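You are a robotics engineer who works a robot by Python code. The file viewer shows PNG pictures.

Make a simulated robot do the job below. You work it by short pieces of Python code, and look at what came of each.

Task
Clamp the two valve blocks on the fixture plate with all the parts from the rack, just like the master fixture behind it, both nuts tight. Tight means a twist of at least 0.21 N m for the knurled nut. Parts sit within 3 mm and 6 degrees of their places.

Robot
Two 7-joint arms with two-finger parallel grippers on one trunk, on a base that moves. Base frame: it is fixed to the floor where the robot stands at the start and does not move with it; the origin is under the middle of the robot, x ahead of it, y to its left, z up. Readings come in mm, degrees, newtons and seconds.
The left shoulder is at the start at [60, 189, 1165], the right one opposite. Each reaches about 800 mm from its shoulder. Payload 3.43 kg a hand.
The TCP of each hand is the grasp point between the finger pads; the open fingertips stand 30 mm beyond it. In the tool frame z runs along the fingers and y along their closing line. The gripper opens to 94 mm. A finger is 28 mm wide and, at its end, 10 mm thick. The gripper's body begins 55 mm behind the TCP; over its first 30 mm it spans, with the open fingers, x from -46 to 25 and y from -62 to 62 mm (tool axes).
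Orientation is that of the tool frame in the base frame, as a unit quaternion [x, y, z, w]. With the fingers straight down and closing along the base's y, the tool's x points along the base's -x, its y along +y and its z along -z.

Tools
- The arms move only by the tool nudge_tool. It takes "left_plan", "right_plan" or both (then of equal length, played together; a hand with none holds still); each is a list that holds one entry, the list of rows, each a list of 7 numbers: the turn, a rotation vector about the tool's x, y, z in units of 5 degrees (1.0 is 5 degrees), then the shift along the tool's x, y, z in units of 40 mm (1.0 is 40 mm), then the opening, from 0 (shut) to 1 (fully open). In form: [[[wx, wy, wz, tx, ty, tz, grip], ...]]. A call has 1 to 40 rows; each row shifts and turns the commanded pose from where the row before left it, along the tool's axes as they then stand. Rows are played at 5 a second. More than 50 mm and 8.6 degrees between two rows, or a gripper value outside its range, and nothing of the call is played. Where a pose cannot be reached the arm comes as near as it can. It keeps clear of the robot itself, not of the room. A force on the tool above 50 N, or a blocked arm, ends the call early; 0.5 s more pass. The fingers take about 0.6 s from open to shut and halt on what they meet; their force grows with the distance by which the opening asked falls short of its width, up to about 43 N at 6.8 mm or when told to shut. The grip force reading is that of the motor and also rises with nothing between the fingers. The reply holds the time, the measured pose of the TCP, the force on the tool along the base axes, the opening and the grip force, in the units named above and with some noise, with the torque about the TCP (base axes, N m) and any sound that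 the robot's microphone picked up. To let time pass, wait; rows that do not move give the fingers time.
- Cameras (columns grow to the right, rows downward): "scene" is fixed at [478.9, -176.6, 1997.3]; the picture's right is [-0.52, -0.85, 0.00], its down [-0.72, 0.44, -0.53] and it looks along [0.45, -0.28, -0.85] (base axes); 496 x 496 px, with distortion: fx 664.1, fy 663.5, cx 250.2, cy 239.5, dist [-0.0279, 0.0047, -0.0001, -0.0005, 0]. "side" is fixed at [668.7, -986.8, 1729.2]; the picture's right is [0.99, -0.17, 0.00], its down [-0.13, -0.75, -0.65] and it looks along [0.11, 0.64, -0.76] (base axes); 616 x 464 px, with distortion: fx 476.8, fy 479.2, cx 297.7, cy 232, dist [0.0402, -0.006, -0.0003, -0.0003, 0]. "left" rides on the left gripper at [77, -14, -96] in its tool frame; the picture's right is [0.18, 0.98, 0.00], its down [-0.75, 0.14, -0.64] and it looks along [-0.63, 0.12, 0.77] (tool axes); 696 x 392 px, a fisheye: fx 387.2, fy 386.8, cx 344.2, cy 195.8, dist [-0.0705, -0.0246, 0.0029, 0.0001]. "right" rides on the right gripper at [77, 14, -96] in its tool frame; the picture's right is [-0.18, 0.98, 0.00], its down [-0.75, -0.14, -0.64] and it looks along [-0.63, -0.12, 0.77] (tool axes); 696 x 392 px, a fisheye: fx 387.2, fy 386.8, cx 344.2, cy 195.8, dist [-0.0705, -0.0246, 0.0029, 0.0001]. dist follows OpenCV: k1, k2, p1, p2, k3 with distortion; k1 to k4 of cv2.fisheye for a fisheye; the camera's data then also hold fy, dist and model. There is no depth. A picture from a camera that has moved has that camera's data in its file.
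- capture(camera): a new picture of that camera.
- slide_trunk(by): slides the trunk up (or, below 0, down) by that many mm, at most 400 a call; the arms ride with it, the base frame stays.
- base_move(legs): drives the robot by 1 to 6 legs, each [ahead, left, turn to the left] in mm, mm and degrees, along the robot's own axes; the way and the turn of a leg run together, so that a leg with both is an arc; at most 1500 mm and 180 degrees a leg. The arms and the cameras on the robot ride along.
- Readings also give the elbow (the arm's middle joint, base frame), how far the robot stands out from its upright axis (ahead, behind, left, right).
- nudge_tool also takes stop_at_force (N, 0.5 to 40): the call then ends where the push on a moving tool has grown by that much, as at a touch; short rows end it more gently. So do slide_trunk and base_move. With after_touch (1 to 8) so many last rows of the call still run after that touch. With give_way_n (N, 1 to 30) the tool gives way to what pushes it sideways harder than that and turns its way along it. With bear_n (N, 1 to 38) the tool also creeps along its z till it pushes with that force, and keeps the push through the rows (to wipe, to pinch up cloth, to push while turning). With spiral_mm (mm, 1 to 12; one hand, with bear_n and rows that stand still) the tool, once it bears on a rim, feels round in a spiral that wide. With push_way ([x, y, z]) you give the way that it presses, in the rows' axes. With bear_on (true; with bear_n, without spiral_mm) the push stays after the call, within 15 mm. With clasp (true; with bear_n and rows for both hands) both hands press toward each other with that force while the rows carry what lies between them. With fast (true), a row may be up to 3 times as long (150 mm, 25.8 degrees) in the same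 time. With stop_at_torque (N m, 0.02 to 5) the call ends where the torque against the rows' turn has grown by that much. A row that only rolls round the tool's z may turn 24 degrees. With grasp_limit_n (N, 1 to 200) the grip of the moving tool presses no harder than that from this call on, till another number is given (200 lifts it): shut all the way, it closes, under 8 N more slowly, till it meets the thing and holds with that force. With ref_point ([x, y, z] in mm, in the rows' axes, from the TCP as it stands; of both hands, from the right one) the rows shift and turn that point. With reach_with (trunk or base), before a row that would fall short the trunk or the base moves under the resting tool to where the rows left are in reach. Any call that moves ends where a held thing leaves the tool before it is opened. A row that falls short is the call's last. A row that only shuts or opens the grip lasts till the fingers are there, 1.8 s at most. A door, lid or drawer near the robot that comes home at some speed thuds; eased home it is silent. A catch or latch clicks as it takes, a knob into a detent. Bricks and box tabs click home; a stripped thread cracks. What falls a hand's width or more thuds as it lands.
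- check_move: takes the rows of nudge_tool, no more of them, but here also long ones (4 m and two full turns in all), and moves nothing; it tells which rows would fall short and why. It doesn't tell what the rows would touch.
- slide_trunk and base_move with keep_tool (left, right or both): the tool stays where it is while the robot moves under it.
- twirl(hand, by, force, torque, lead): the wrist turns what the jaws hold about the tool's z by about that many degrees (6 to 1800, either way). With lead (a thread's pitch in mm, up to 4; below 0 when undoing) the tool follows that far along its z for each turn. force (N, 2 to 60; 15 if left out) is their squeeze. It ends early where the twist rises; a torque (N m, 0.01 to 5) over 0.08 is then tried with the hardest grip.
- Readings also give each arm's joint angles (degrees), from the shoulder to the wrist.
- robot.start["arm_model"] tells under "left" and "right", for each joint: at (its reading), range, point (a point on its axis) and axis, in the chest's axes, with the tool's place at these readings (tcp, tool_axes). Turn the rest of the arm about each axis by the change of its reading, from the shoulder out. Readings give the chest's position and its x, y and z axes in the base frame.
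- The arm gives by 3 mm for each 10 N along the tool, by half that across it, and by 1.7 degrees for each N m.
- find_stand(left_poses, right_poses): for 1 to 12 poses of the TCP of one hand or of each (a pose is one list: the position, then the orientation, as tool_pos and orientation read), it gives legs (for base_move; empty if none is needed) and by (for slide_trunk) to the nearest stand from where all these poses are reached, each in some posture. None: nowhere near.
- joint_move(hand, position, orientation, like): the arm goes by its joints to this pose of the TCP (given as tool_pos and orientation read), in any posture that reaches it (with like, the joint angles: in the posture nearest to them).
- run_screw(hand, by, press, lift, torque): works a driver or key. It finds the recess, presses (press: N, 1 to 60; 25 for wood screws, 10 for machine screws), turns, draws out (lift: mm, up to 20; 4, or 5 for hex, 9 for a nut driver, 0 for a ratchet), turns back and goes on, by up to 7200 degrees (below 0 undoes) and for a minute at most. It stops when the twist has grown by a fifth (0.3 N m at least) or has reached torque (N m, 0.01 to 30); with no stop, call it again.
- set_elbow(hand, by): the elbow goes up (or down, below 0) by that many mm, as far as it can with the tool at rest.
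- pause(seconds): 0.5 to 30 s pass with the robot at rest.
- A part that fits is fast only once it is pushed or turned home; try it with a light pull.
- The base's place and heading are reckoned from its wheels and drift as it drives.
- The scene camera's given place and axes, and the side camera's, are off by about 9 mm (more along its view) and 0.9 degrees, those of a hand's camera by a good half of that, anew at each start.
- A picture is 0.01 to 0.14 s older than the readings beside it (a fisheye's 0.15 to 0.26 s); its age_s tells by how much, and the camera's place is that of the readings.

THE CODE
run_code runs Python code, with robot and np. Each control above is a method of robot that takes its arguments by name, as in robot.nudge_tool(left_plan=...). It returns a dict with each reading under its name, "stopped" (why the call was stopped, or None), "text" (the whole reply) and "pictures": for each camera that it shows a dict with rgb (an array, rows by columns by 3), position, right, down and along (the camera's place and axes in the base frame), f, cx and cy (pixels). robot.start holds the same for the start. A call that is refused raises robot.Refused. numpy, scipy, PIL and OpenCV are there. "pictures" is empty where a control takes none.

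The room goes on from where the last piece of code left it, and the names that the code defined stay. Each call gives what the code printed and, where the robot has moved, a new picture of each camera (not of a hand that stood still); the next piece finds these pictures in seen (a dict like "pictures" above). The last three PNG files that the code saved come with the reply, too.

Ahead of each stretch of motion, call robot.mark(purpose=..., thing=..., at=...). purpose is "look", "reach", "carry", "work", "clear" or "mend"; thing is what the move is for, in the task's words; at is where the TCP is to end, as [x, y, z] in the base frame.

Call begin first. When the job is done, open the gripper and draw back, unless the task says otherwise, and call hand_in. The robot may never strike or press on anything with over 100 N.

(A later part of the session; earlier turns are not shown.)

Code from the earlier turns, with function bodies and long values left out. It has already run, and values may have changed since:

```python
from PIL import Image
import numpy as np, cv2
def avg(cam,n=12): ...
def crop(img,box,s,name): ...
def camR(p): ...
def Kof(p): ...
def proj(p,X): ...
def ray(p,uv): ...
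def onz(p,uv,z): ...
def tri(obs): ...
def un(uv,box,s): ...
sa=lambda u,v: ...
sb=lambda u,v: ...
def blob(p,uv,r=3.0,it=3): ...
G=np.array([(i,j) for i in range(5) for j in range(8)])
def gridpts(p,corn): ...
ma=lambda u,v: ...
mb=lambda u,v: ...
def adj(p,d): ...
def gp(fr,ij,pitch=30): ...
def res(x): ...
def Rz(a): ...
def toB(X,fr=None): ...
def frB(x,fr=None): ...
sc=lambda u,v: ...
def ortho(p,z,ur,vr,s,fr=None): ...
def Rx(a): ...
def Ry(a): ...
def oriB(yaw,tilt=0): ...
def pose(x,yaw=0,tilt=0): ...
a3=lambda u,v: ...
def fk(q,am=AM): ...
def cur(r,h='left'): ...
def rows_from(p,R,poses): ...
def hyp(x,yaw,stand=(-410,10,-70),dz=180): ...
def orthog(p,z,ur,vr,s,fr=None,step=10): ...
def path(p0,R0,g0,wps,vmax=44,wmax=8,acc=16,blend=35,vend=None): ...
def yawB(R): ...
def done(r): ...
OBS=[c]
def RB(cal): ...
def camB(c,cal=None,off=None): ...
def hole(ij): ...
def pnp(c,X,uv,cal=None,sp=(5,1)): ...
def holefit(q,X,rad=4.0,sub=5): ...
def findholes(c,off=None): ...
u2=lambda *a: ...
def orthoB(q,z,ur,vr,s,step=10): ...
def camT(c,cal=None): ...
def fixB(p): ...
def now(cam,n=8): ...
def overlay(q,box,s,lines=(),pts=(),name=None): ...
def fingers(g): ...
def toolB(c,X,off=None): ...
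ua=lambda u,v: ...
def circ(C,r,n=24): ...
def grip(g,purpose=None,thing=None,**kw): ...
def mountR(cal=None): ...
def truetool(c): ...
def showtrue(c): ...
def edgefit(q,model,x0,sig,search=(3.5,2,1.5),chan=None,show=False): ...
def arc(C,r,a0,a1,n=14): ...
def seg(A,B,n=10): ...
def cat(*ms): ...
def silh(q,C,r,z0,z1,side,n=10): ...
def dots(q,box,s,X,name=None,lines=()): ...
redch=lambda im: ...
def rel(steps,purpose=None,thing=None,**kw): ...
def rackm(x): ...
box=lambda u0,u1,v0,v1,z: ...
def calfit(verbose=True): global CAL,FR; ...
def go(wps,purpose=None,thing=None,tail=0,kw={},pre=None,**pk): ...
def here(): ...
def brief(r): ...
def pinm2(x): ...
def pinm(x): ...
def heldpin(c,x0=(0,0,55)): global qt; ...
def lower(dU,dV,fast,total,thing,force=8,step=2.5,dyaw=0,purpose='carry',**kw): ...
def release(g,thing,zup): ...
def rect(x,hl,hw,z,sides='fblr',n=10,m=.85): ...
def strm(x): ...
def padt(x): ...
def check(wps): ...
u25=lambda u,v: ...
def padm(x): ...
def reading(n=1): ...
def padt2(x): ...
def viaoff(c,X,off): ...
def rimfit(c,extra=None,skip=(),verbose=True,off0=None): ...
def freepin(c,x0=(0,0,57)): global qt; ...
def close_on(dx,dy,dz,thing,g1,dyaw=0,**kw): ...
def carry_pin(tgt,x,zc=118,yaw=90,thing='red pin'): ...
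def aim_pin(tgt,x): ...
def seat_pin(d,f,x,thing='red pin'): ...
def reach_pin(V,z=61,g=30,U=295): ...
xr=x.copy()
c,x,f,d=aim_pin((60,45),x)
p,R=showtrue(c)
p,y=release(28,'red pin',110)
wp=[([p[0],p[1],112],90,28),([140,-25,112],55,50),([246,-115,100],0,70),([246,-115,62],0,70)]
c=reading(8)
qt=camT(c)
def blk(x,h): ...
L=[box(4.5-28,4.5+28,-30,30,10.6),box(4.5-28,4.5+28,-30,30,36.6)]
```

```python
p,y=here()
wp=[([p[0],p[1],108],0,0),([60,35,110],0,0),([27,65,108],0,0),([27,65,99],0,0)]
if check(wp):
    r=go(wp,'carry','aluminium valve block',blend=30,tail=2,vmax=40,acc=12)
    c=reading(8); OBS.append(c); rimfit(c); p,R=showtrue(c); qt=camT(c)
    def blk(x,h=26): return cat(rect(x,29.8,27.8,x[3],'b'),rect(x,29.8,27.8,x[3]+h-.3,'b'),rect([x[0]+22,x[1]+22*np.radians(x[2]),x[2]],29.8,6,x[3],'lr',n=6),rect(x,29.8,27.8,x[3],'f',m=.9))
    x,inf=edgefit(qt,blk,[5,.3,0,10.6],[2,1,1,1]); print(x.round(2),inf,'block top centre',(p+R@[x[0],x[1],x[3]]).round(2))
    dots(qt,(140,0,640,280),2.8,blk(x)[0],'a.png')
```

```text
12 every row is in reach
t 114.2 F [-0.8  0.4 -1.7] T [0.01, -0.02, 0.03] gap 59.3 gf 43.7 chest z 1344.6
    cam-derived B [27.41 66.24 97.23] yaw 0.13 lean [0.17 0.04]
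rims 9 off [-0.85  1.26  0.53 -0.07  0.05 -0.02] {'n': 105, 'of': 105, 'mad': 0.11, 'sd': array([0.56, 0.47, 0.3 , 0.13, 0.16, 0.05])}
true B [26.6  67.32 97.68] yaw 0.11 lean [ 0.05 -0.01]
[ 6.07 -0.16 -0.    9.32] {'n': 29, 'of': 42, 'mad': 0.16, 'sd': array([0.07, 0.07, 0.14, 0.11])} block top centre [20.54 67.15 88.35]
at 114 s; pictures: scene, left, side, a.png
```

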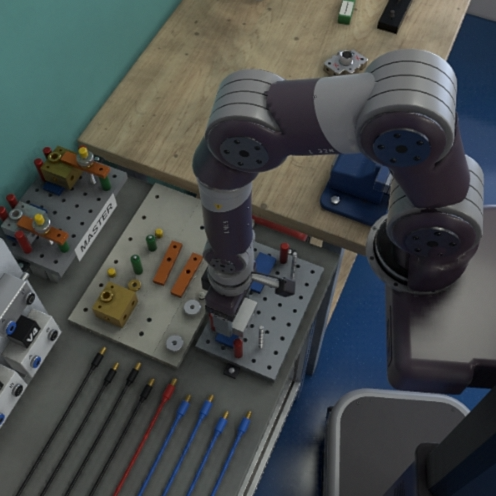

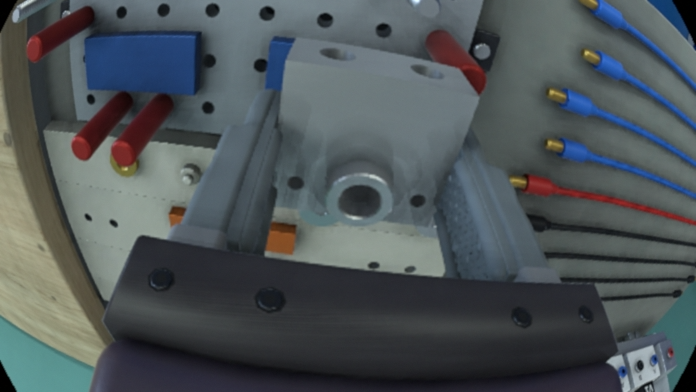

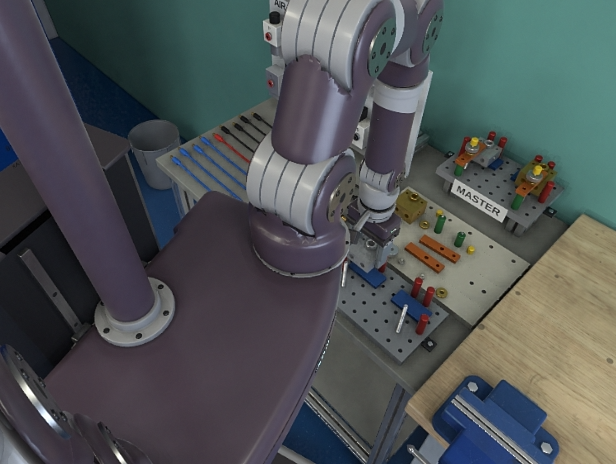

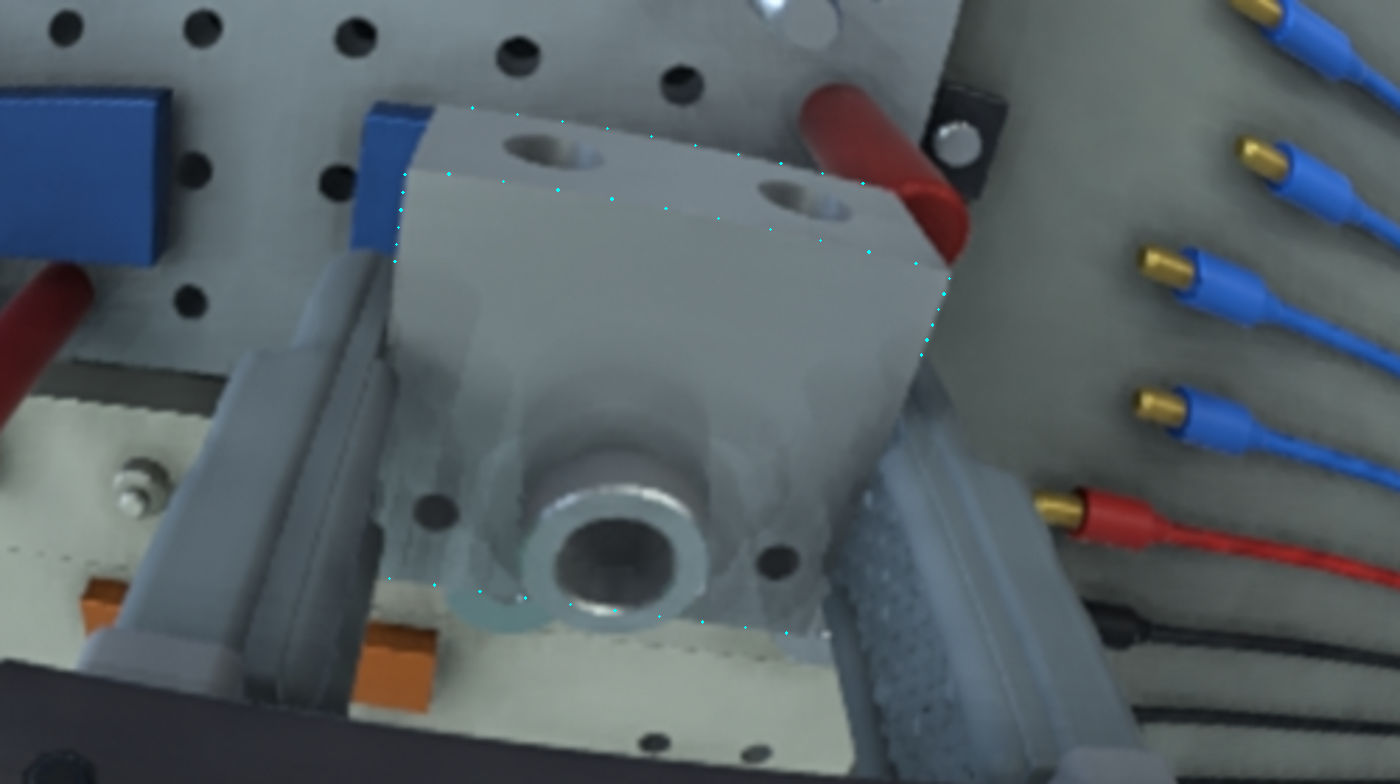

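```python
st=[(0,-2.4,-1),(0,-2.6,-5)]+[(0,-2.6,-z) for z in np.arange(10,46,5)]+[(1.2,-1.8,-48),(2.4,-1,-49.5),(3.1,-.4,-50.5),(3.1,-.3,-52),(3.1,-.3,-54),(3.1,-.3,-56),(3.1,-.3,-58)]
r=rel(st,'carry','aluminium valve block',stop_at_force=10)
c=reading(8); rimfit(c); p,R=showtrue(c); qt=camT(c)
x,inf=edgefit(qt,blk,x,[2,1,1,1]); print(x.round(2),inf,'block top centre',(p+R@[x[0],x[1],x[3]]).round(2))
overlay(camB(c,None,c['off']),(140,0,640,280),2.8,[box(-4,52,37,97,36),box(-4,52,37,97,10)],name='a.png')
```

```text
t 118.1 F [-1.3  0.6 -0.4] T [0.01, 0.1, 0.0] gap 59.3 gf 43.4 chest z 1344.4
    ["stopped in row 17 (left hand): the force on the tool changed by as much as was asked; the commanded pose now lies on the row's line, as far along as the tool got"]
    cam-derived B [31.77 66.05 47.95] yaw 0.16 lean [0.04 0.  ]
rims 7 off [-0.86 -0.2  -1.13  0.07  0.34 -0.12] {'n': 76, 'of': 78, 'mad': 0.13, 'sd': array([0.37, 0.45, 0.45, 0.18, 0.15, 0.07])}
true B [30.44 65.8  46.41] yaw 0.03 lean [-0.36  0.1 ]
[ 6.16 -0.23  0.08  9.05] {'n': 31, 'of': 42, 'mad': 0.12, 'sd': array([0.07, 0.07, 0.13, 0.12])} block top centre [24.23 65.58 37.4 ]
at 118 s; pictures: scene, left, side, a.png
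```

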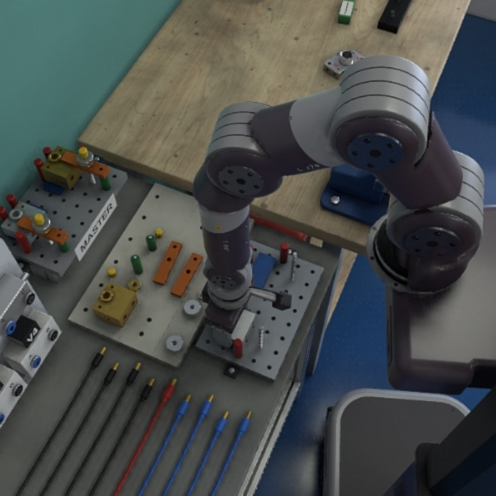

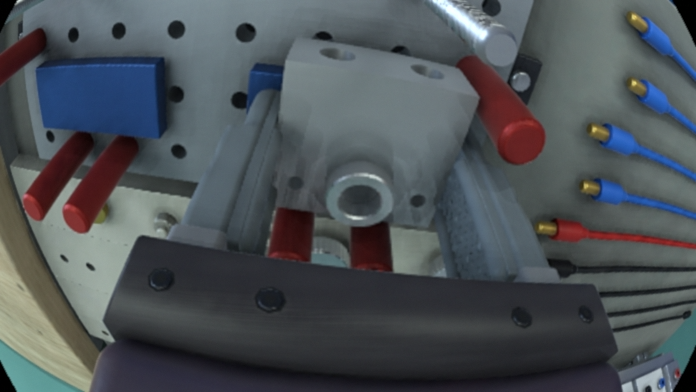

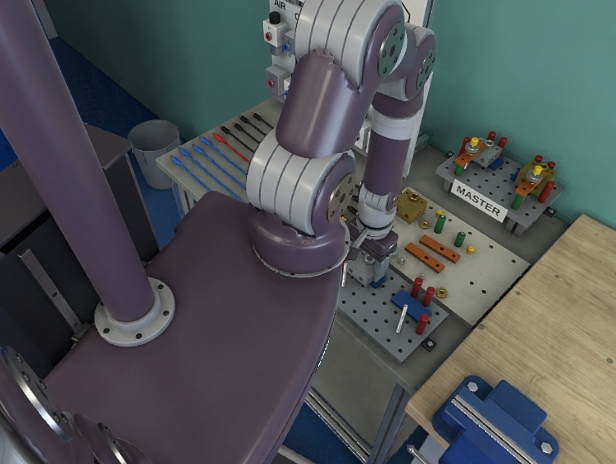

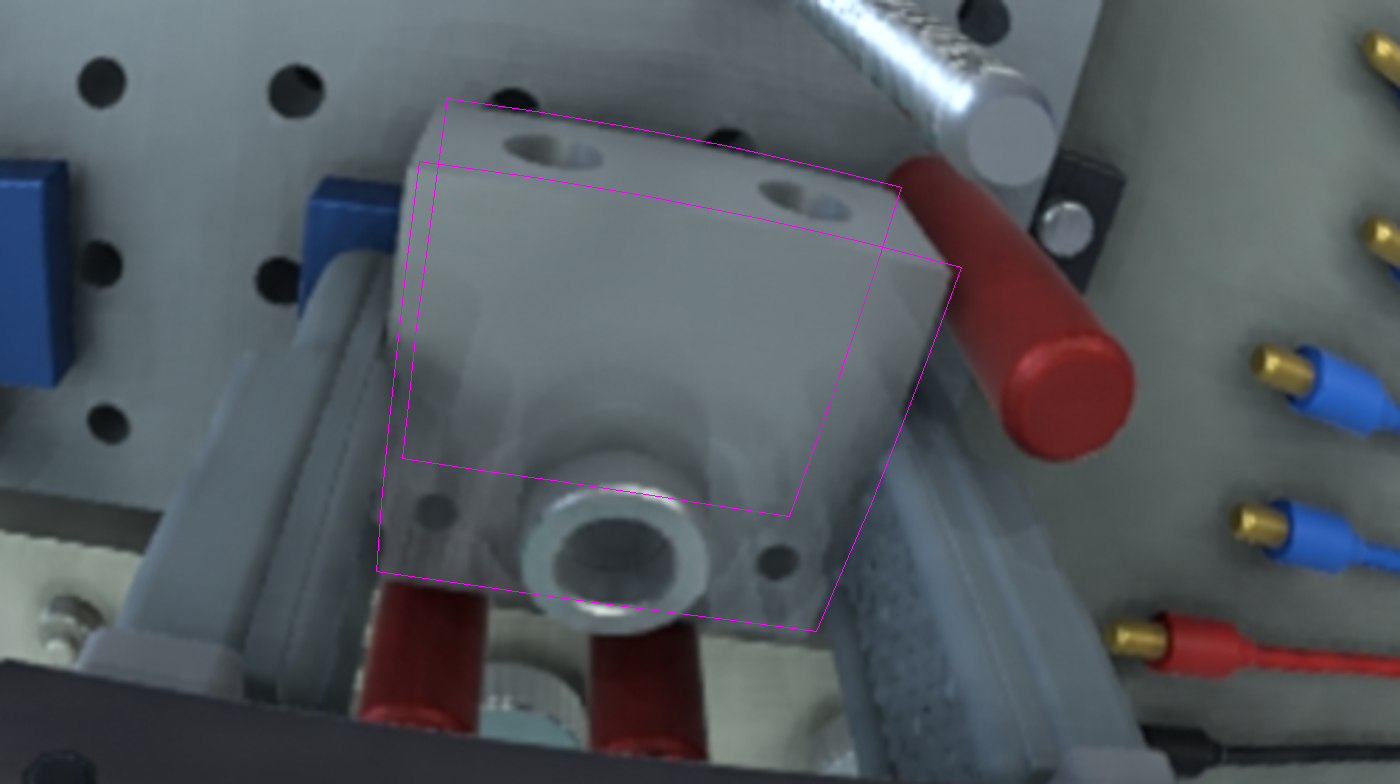

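```python
r=rel([(0,1.0,-.2),(0,1.8,-.6),(0,1.8,-1.6),(0,1.8,-1.6)],'carry','aluminium valve block')
c=reading(8); rimfit(c); p,R=showtrue(c); qt=camT(c)
x,inf=edgefit(qt,blk,x,[2,1,1,1]); print(x.round(2),inf,'block top centre',(p+R@[x[0],x[1],x[3]]).round(2))
overlay(camB(c,None,c['off']),(140,0,640,280),2.8,[box(-4,52,37,97,36),box(-4,52,37,97,10)],name='a.png')
```

```text
t 119.0 F [-1.8  0.2  1.9] T [-0.02, 0.13, -0.01] gap 59.3 gf 42.7 chest z 1343.1
    cam-derived B [29.65 67.56 45.8 ] yaw 0.20 lean [0.07 0.02]
holes 4 r 3.99 rms 0.05 off [ 0.76 -0.71  1.35  0.3   0.21 -0.  ]
rims 7 off [ 0.67 -0.03  0.67 -0.01  0.12 -0.04] {'n': 78, 'of': 78, 'mad': 0.11, 'sd': array([0.34, 0.28, 0.37, 0.11, 0.13, 0.06])}
true B [30.18 67.46 46.31] yaw 0.16 lean [-0.11  0.03]
[ 6.15 -0.23  0.05  9.06] {'n': 29, 'of': 42, 'mad': 0.17, 'sd': array([0.07, 0.07, 0.13, 0.12])} block top centre [24.02 67.21 37.26]
at 119 s; pictures: scene, side, a.png
```

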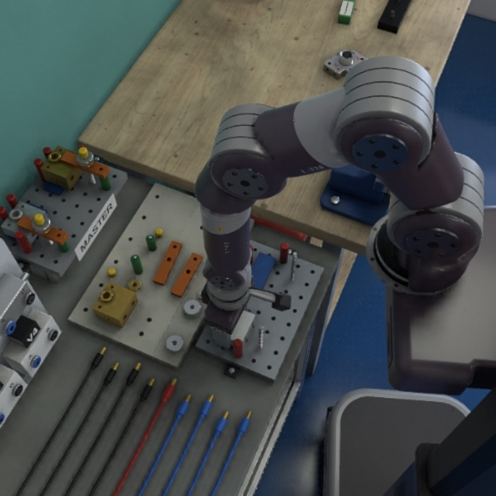

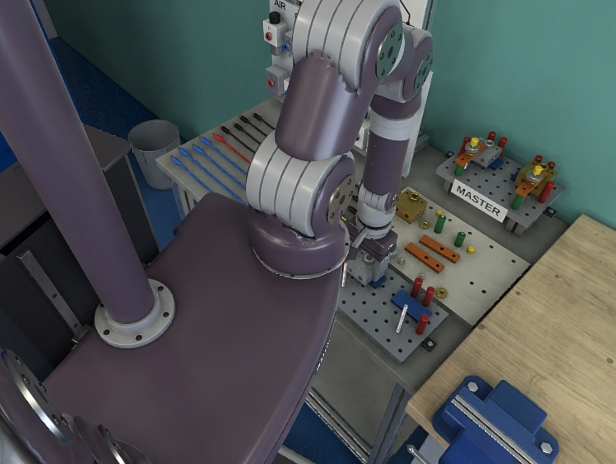

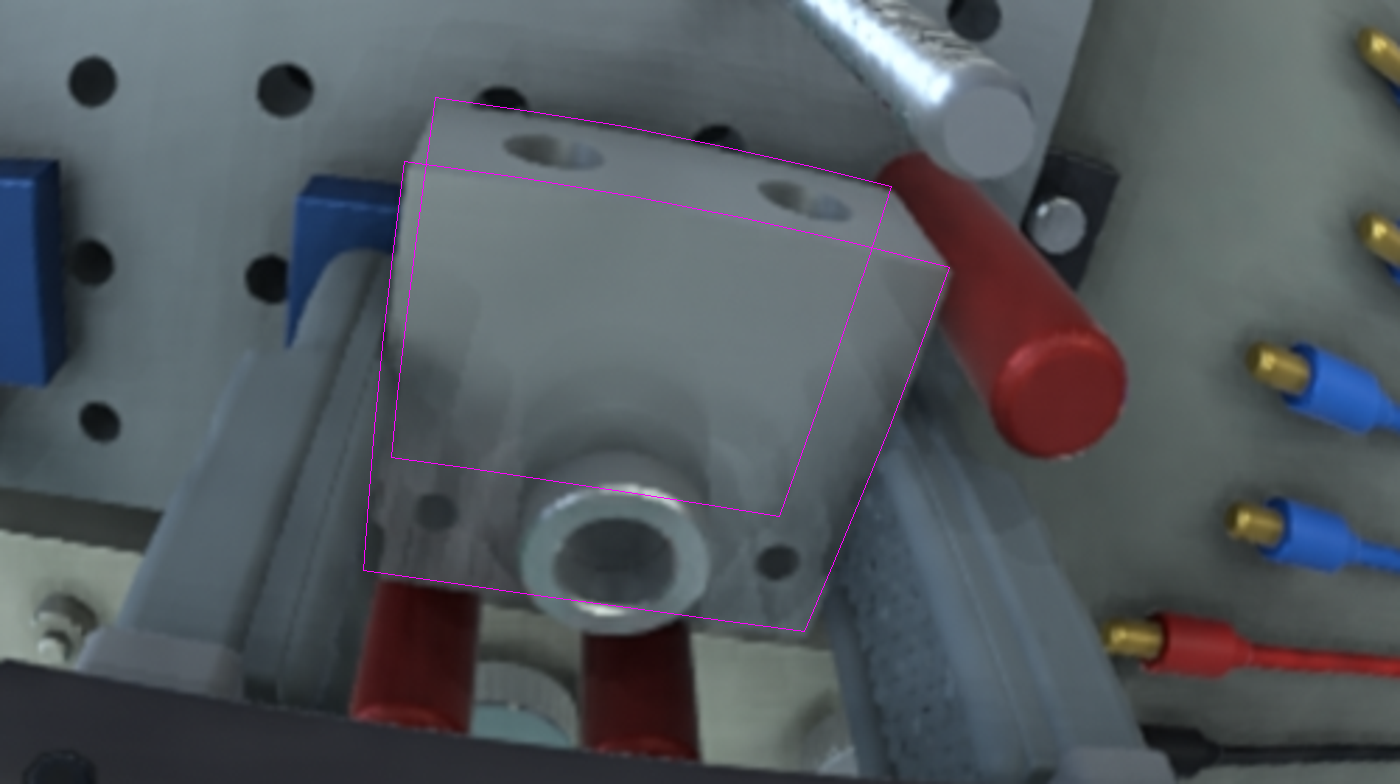

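```python
p,y=release(70,'aluminium valve block',100)
wp=[([p[0],p[1],102],0,70),([215,110,102],0,72),([247,115,95],0,72),([247,115,70],0,72)]
if check(wp):
    r=go(wp,'reach','brass valve block',blend=25,tail=2)
    c=reading(8); q=camB(c)
    def blkB(x): return cat(rect(x,30,28,x[3],'flr'),rect(x,30,28,x[3]-38,'f'))
    x,inf=edgefit(q,blkB,[242,115,0,35.7],[2,2,1,2],search=(5,2.5,1.5)); print(x.round(2),inf)
    dots(q,(140,0,640,280),2.8,blkB(x)[0],'a.png')
```

```text
t 120.5 F [ 0.2 -0.  -0.6] T [0.01, -0.04, 0.02] gap 70.5 gf 0.0 chest z 1343.2
    cam-derived B [29.74 67.25 46.22] yaw 0.17 lean [0.09 0.01]
11 every row is in reach
t 123.4 F [-0.2  0.   0.7] T [0.02, -0.03, 0.03] gap 72.5 gf 0.0 chest z 1344.1
    cam-derived B [249.22 114.26  67.57] yaw -0.39 lean [0.02 0.15]
[242.29 115.28  -0.02  35.68] {'n': 39, 'of': 40, 'mad': 0.13, 'sd': array([0.06, 0.05, 0.11, 0.17])}
at 123 s; pictures: scene, left, side, a.png
```

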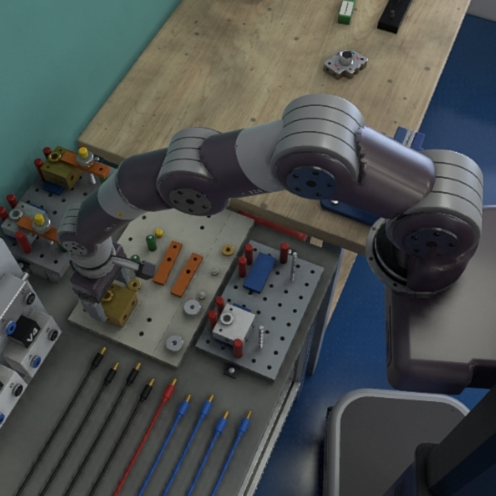

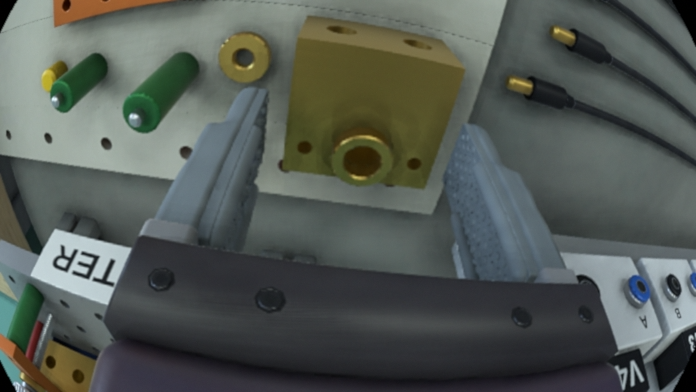

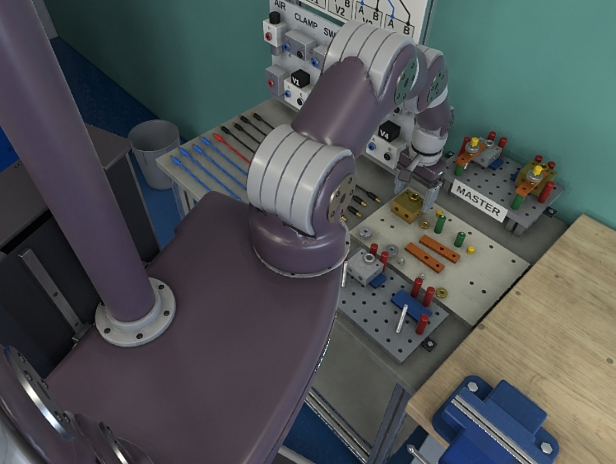

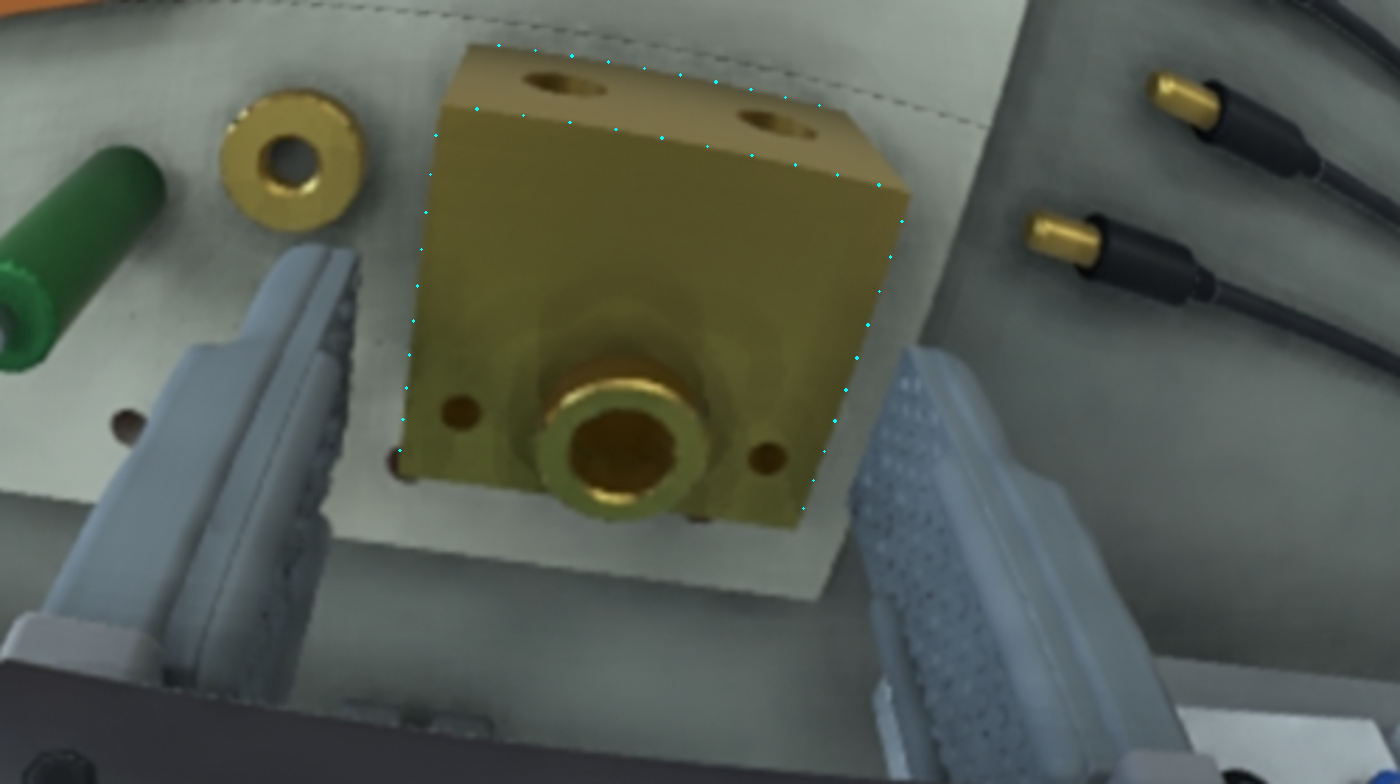

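```python
robot.mark(purpose='reach',thing='brass valve block',at=[float(v) for v in frB([247,115.3,41.5])])
r=rel([(-1,.5,-4,.2,70),(-2.2,1,-11,.4,70),(-2.2,1,-19,.4,70),(-2.2,1,-24,.4,70),(-2.2,1,-26,.4,70),(-2.2,1,-26,.4,70),(-2.2,1,-26,.4,0)])
p,y=here()
wp=[([p[0],p[1],118],0,0),([60,-35,120],0,0),([26.5,-65,118],0,0),([26.5,-65,108],0,0)]
if r['left_finger_gap']>57 and r['left_finger_gap']<61 and check(wp):
    r=go(wp,'carry','brass valve block',blend=30,tail=2,vmax=38,acc=11)
    c=reading(8); OBS.append(c); rimfit(c); p,R=showtrue(c); qt=camT(c)
    def blk(x,h=38): return cat(rect(x,30,28,x[3],'b'),rect(x,30,28,x[3]+h,'b'),rect([x[0]+20,x[1]+20*np.radians(x[2]),x[2]],30,8,x[3],'lr',n=6),rect(x,30,28,x[3],'f',m=.9))
    x,inf=edgefit(qt,blk,[5,0,0,6],[2,1,1,2],search=(5,2.5,1.5)); print(x.round(2),inf,'block top centre',(p+R@[x[0],x[1],x[3]]).round(2))
    dots(qt,(140,0,640,280),2.8,blk(x)[0],'a.png')
```

```text
t 125.5 F [-0.6  1.2  0.4] T [0.08, 0.32, 0.03] gap 64.2 gf 42.9 chest z 1344.2
    cam-derived B [245.48 114.51  40.37] yaw 0.20 lean [-0.2   0.13]
at 125 s; pictures: scene, left, side
```

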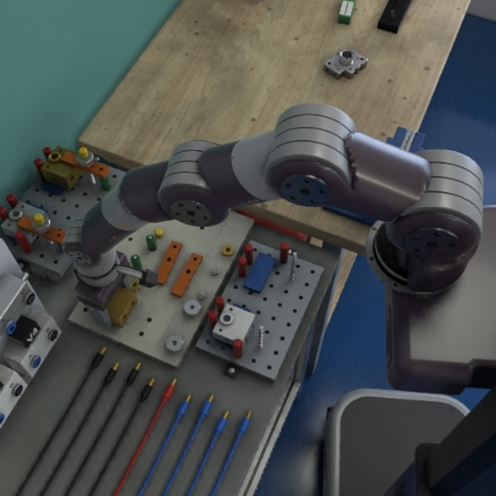

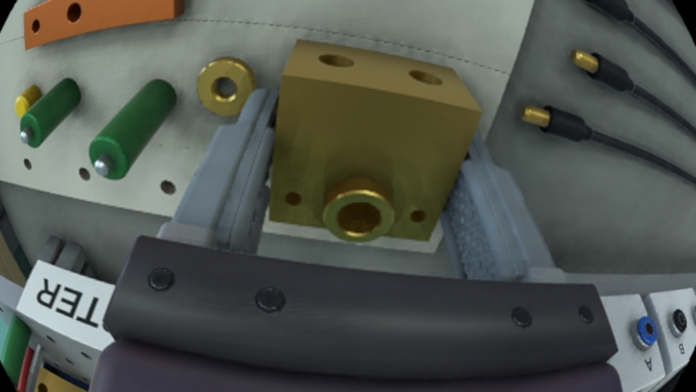

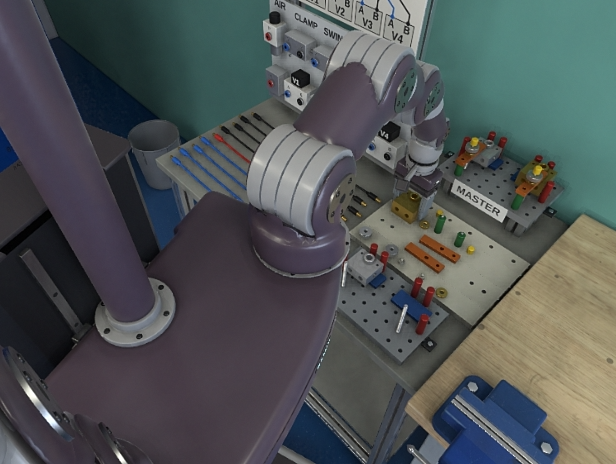

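```python
c=reading(8); qt=camT(c)
def blk(x,h=38): return cat(rect(x,30,28,x[3],'b'),rect(x,30,28,x[3]+h,'b'),rect([x[0]+20,x[1]+20*np.radians(x[2]),x[2]],30,8,x[3],'lr',n=6),rect(x,30,28,x[3],'f',m=.9))
x,inf=edgefit(qt,blk,[4,0,0,5],[2,1,1,2],search=(5,2.5,1.5)); print(x.round(2),inf)
g=64.2
ticks=[[(14,s*g/2,z),(14,s*(g/2-3),z)] for s in (1,-1) for z in (30,20,15,10,5,0)]
overlay(qt,(220,30,520,260),4.6,ticks,name='a.png')
```

```text
[ 2.99 -0.02  0.05  4.78] {'n': 40, 'of': 42, 'mad': 0.23, 'sd': array([0.06, 0.06, 0.12, 0.11])}
at 125 s; pictures: a.png
```

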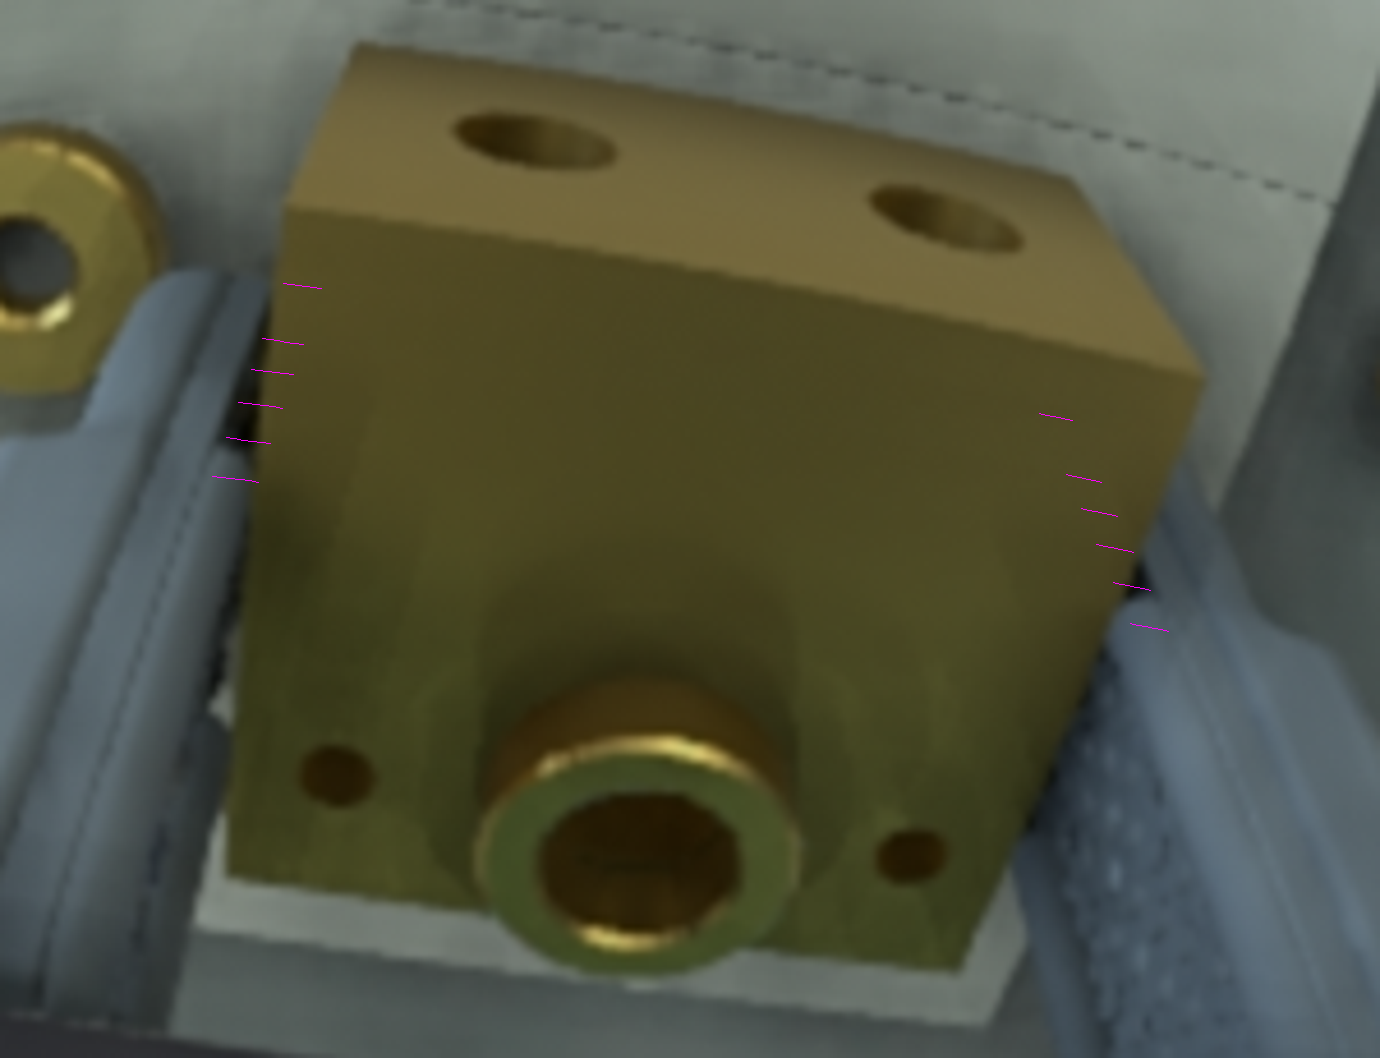

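```python
r=rel([(0,0,0,0,69),(1.5,0,5,0,69),(1.5,0,5,0,69),(1.5,0,5,0,0)],'mend','brass valve block')
c=reading(8); qt=camT(c)
x,inf=edgefit(qt,blk,[4.5,0,0,9.8],[2,1,1,2],search=(5,2.5,1.5)); print(x.round(2),inf)
```

```text
t 127.4 F [-2.   2.4  1.5] T [0.31, 0.01, 0.11] gap 59.5 gf 42.9 chest z 1344.1
    cam-derived B [247.62 114.02  47.75] yaw 0.20 lean [-0.04 -0.34]
[ 4.33 -0.01  0.11 10.25] {'n': 40, 'of': 42, 'mad': 0.13, 'sd': array([0.06, 0.07, 0.11, 0.12])}
at 127 s; pictures: scene, left, side
```

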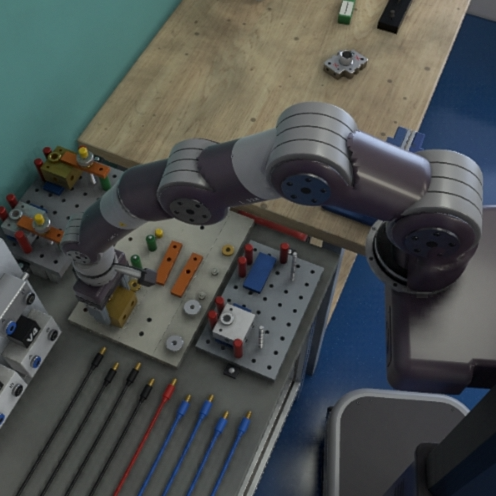

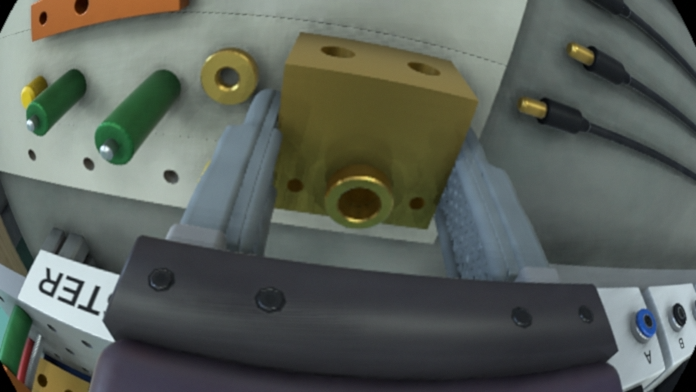

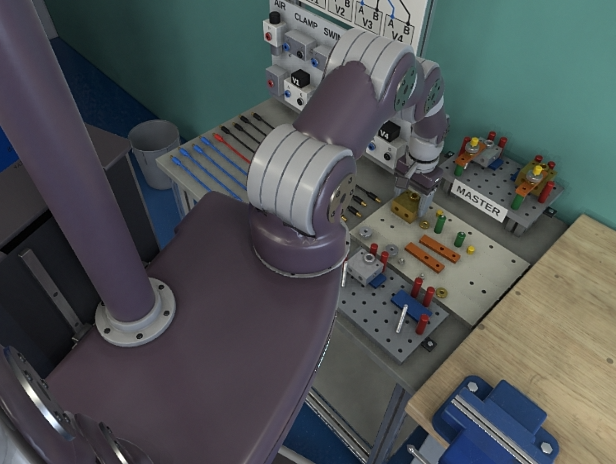

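```python
p,y=here()
wp=[([p[0],p[1],127],0,0),([60,-35,128],0,0),([26,-65,126],0,0),([26,-65,115],0,0)]
if check(wp):
    r=go(wp,'carry','brass valve block',blend=30,tail=2,vmax=38,acc=11)
    c=reading(8); OBS.append(c); rimfit(c); p,R=showtrue(c); qt=camT(c)
    x,inf=edgefit(qt,blk,x,[2,1,1,2],search=(5,2.5,1.5)); print(x.round(2),inf,'block top centre',(p+R@[x[0],x[1],x[3]]).round(2))
    dots(qt,(140,0,640,280),2.8,blk(x)[0],'a.png')
```

```text
12 every row is in reach
t 131.5 F [  0.   -0.5 -10. ] T [0.06, -0.04, 0.01] gap 59.5 gf 43.2 chest z 1343.8
    cam-derived B [ 25.31 -64.15 113.36] yaw 0.09 lean [0.11 0.4 ]
holes 7 r 3.88 rms 0.18 off [-3.41 -3.68 -3.34  0.86 -1.3   0.1 ]
rims 9 off [-3.81 -3.03 -2.63  0.66 -1.35 -0.02] {'n': 103, 'of': 108, 'mad': 0.13, 'sd': array([0.58, 0.54, 0.49, 0.16, 0.15, 0.06])}
true B [ 23.85 -66.18 112.63] yaw 0.06 lean [1.39 1.08]
[ 4.36  0.01  0.21 10.18] {'n': 37, 'of': 42, 'mad': 0.2, 'sd': array([0.06, 0.07, 0.13, 0.12])} block top centre [ 19.74 -65.98 102.35]
at 132 s; pictures: scene, left, side, a.png
```

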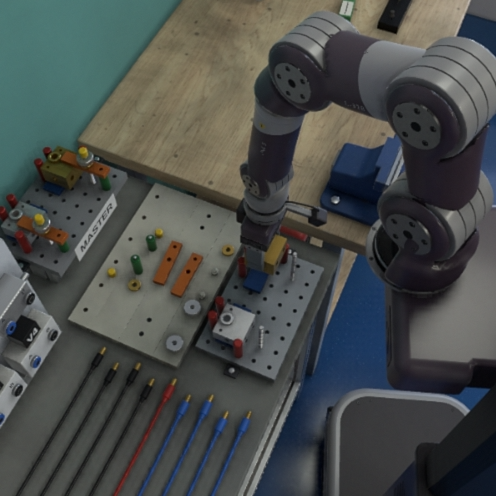

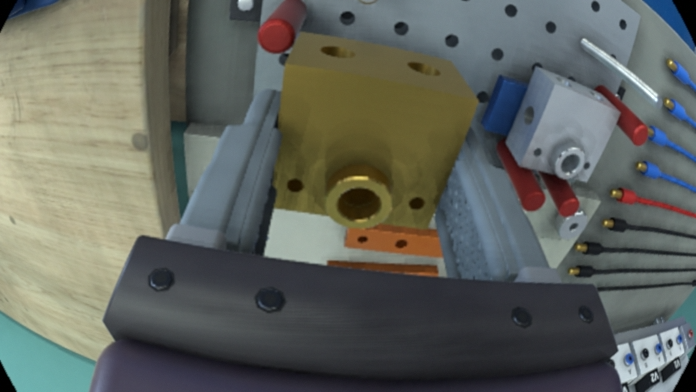

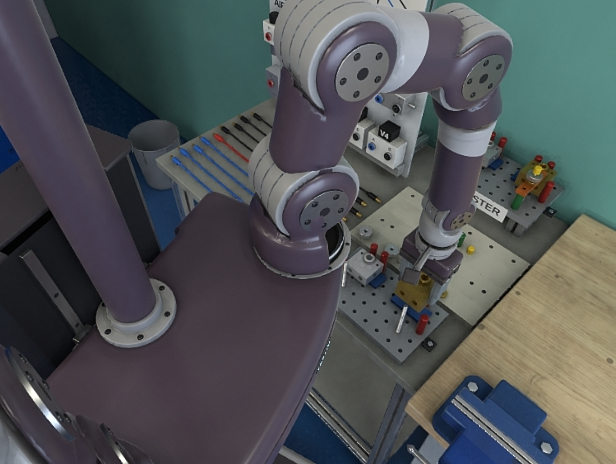

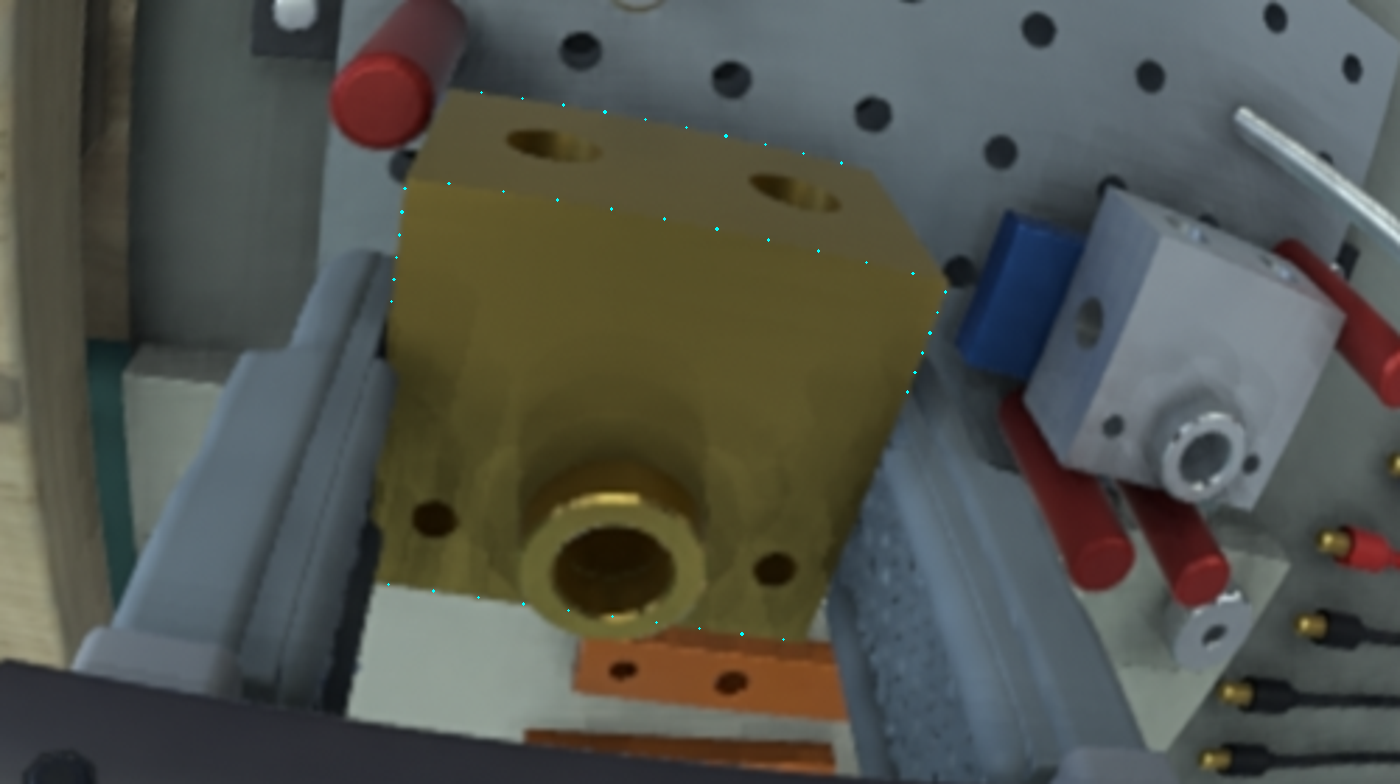

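```python
print(c['X'].tolist()); print((proj(camB(c,None,c['off']),c['X'])-c['uv']).round(2).tolist())
off1=c['off'].copy()
rimfit(c,off0=np.zeros(6)); showtrue(c)
a=overlay(camB(c,None,off1),(200,0,696,130),2.8,[circ(hole(g),4) for g in G]+[circ((0,-105,54),8),circ((60,45,54),8),circ((60,75,54),8),circ((155.4,-4.6,7.8),4.5)])
b=overlay(camB(c,None,c['off']),(200,0,696,260),2.8,[circ(hole(g),4) for g in G]+[circ((0,-105,54),8),circ((60,45,54),8),circ((60,75,54),8),circ((155.4,-4.6,7.8),4.5)])
Image.fromarray(np.vstack([np.array(a),np.array(b)])).save('a.png')
```

```text
[[-60.0, 105.0, 0.0], [-30.0, 45.0, 0.0], [0.0, 15.0, 0.0], [0.0, -15.0, 0.0], [0.0, -45.0, 0.0], [0.0, -75.0, 0.0], [60.0, 75.0, 0.0]]
[[-0.06, -0.0], [-0.01, -0.0], [-0.33, -0.32], [0.07, -0.1], [0.21, -0.02], [0.1, 0.18], [0.69, -0.22]]
rims 8 off [ 0.58 -0.56 -0.75 -0.03 -0.1  -0.07] {'n': 92, 'of': 96, 'mad': 0.09, 'sd': array([1.04, 0.73, 0.59, 0.21, 0.28, 0.06])}
true B [ 26.22 -64.89 112.67] yaw 0.02 lean [0.15 0.4 ]
at 132 s; pictures: a.png
```

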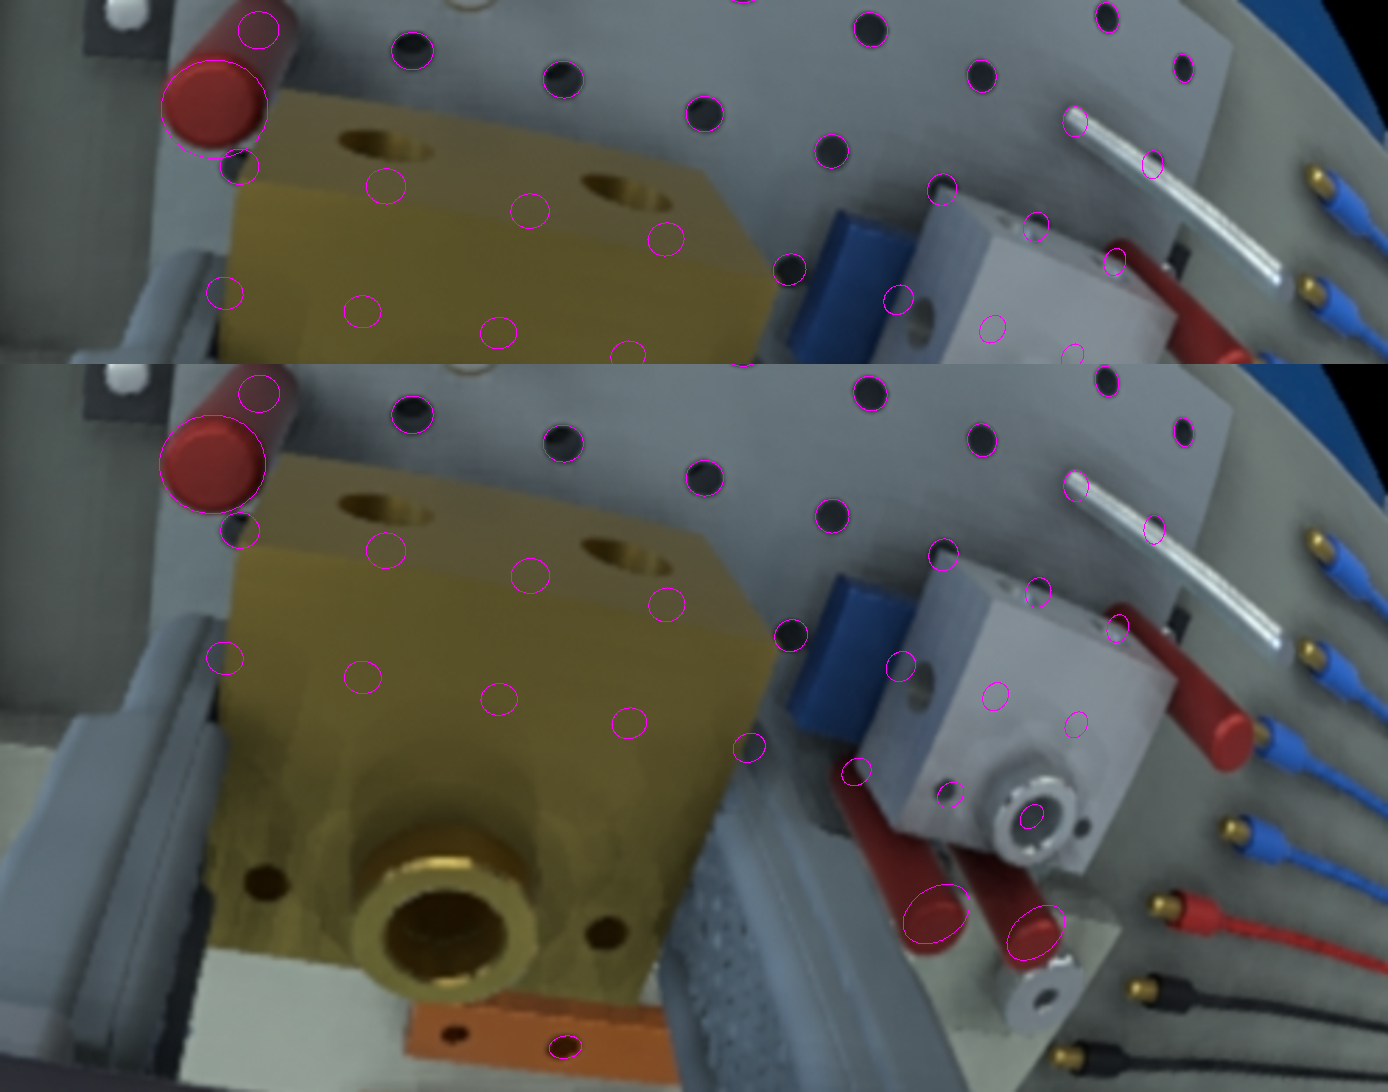

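```python
OBS[-1]['X']=OBS[-1]['X'][:0]
SKIP=((3,1),(3,2),(3,5),(3,6),(4,1),(4,2),(4,5),(4,6),(2,0),(2,7),(2,1),(2,2),(3,0),(4,0))
st=[(-.3,.3,-2),(-.5,.5,-6)]+[(-.5,.5,-z) for z in np.arange(11,47,5)]+[(0,0,-49),(.9,-.9,-51),(1.5,-1.6,-52.5),(1.5,-1.7,-54.5),(1.5,-1.7,-56.5),(1.5,-1.7,-58.5),(1.5,-1.7,-60.5),(1.5,-1.7,-62.5)]
r=rel(st,'carry','brass valve block',stop_at_force=12)
c=reading(8); rimfit(c,skip=SKIP,off0=np.zeros(6)); p,R=showtrue(c); qt=camT(c)
x,inf=edgefit(qt,blk,x,[2,1,1,1]); print(x.round(2),inf,'block top centre',(p+R@[x[0],x[1],x[3]]).round(2))
overlay(camB(c,None,c['off']),(140,0,696,280),2.5,[box(-4,52,-37,-97,48),box(-4,52,-37,-97,10),box(-4,52,37,97,36),circ((60,45,54),8),circ((60,75,54),8),circ((0,105,54),8),circ((0,-105,54),8)],name='a.png')
```

```text
t 135.6 F [ 0.1 -0.3 -8.4] T [-0.01, -0.06, 0.03] gap 59.5 gf 43.2 chest z 1343.7
    ["stopped in row 18 (left hand): the force on the tool changed by as much as was asked; the commanded pose now lies on the row's line, as far along as the tool got"]
    cam-derived B [ 26.68 -66.24  57.88] yaw 0.11 lean [0.26 0.16]
rims 8 off [-0.1   0.52  0.39 -0.07 -0.05  0.04] {'n': 96, 'of': 96, 'mad': 0.1, 'sd': array([0.59, 0.34, 0.51, 0.16, 0.19, 0.07])}
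true B [ 26.72 -65.82  58.26] yaw 0.16 lean [0.24 0.11]
[ 4.44 -0.14  0.22  9.95] {'n': 33, 'of': 42, 'mad': 0.13, 'sd': array([0.07, 0.07, 0.14, 0.13])} block top centre [ 22.33 -65.95  48.29]
at 136 s; pictures: scene, left, side, a.png
```

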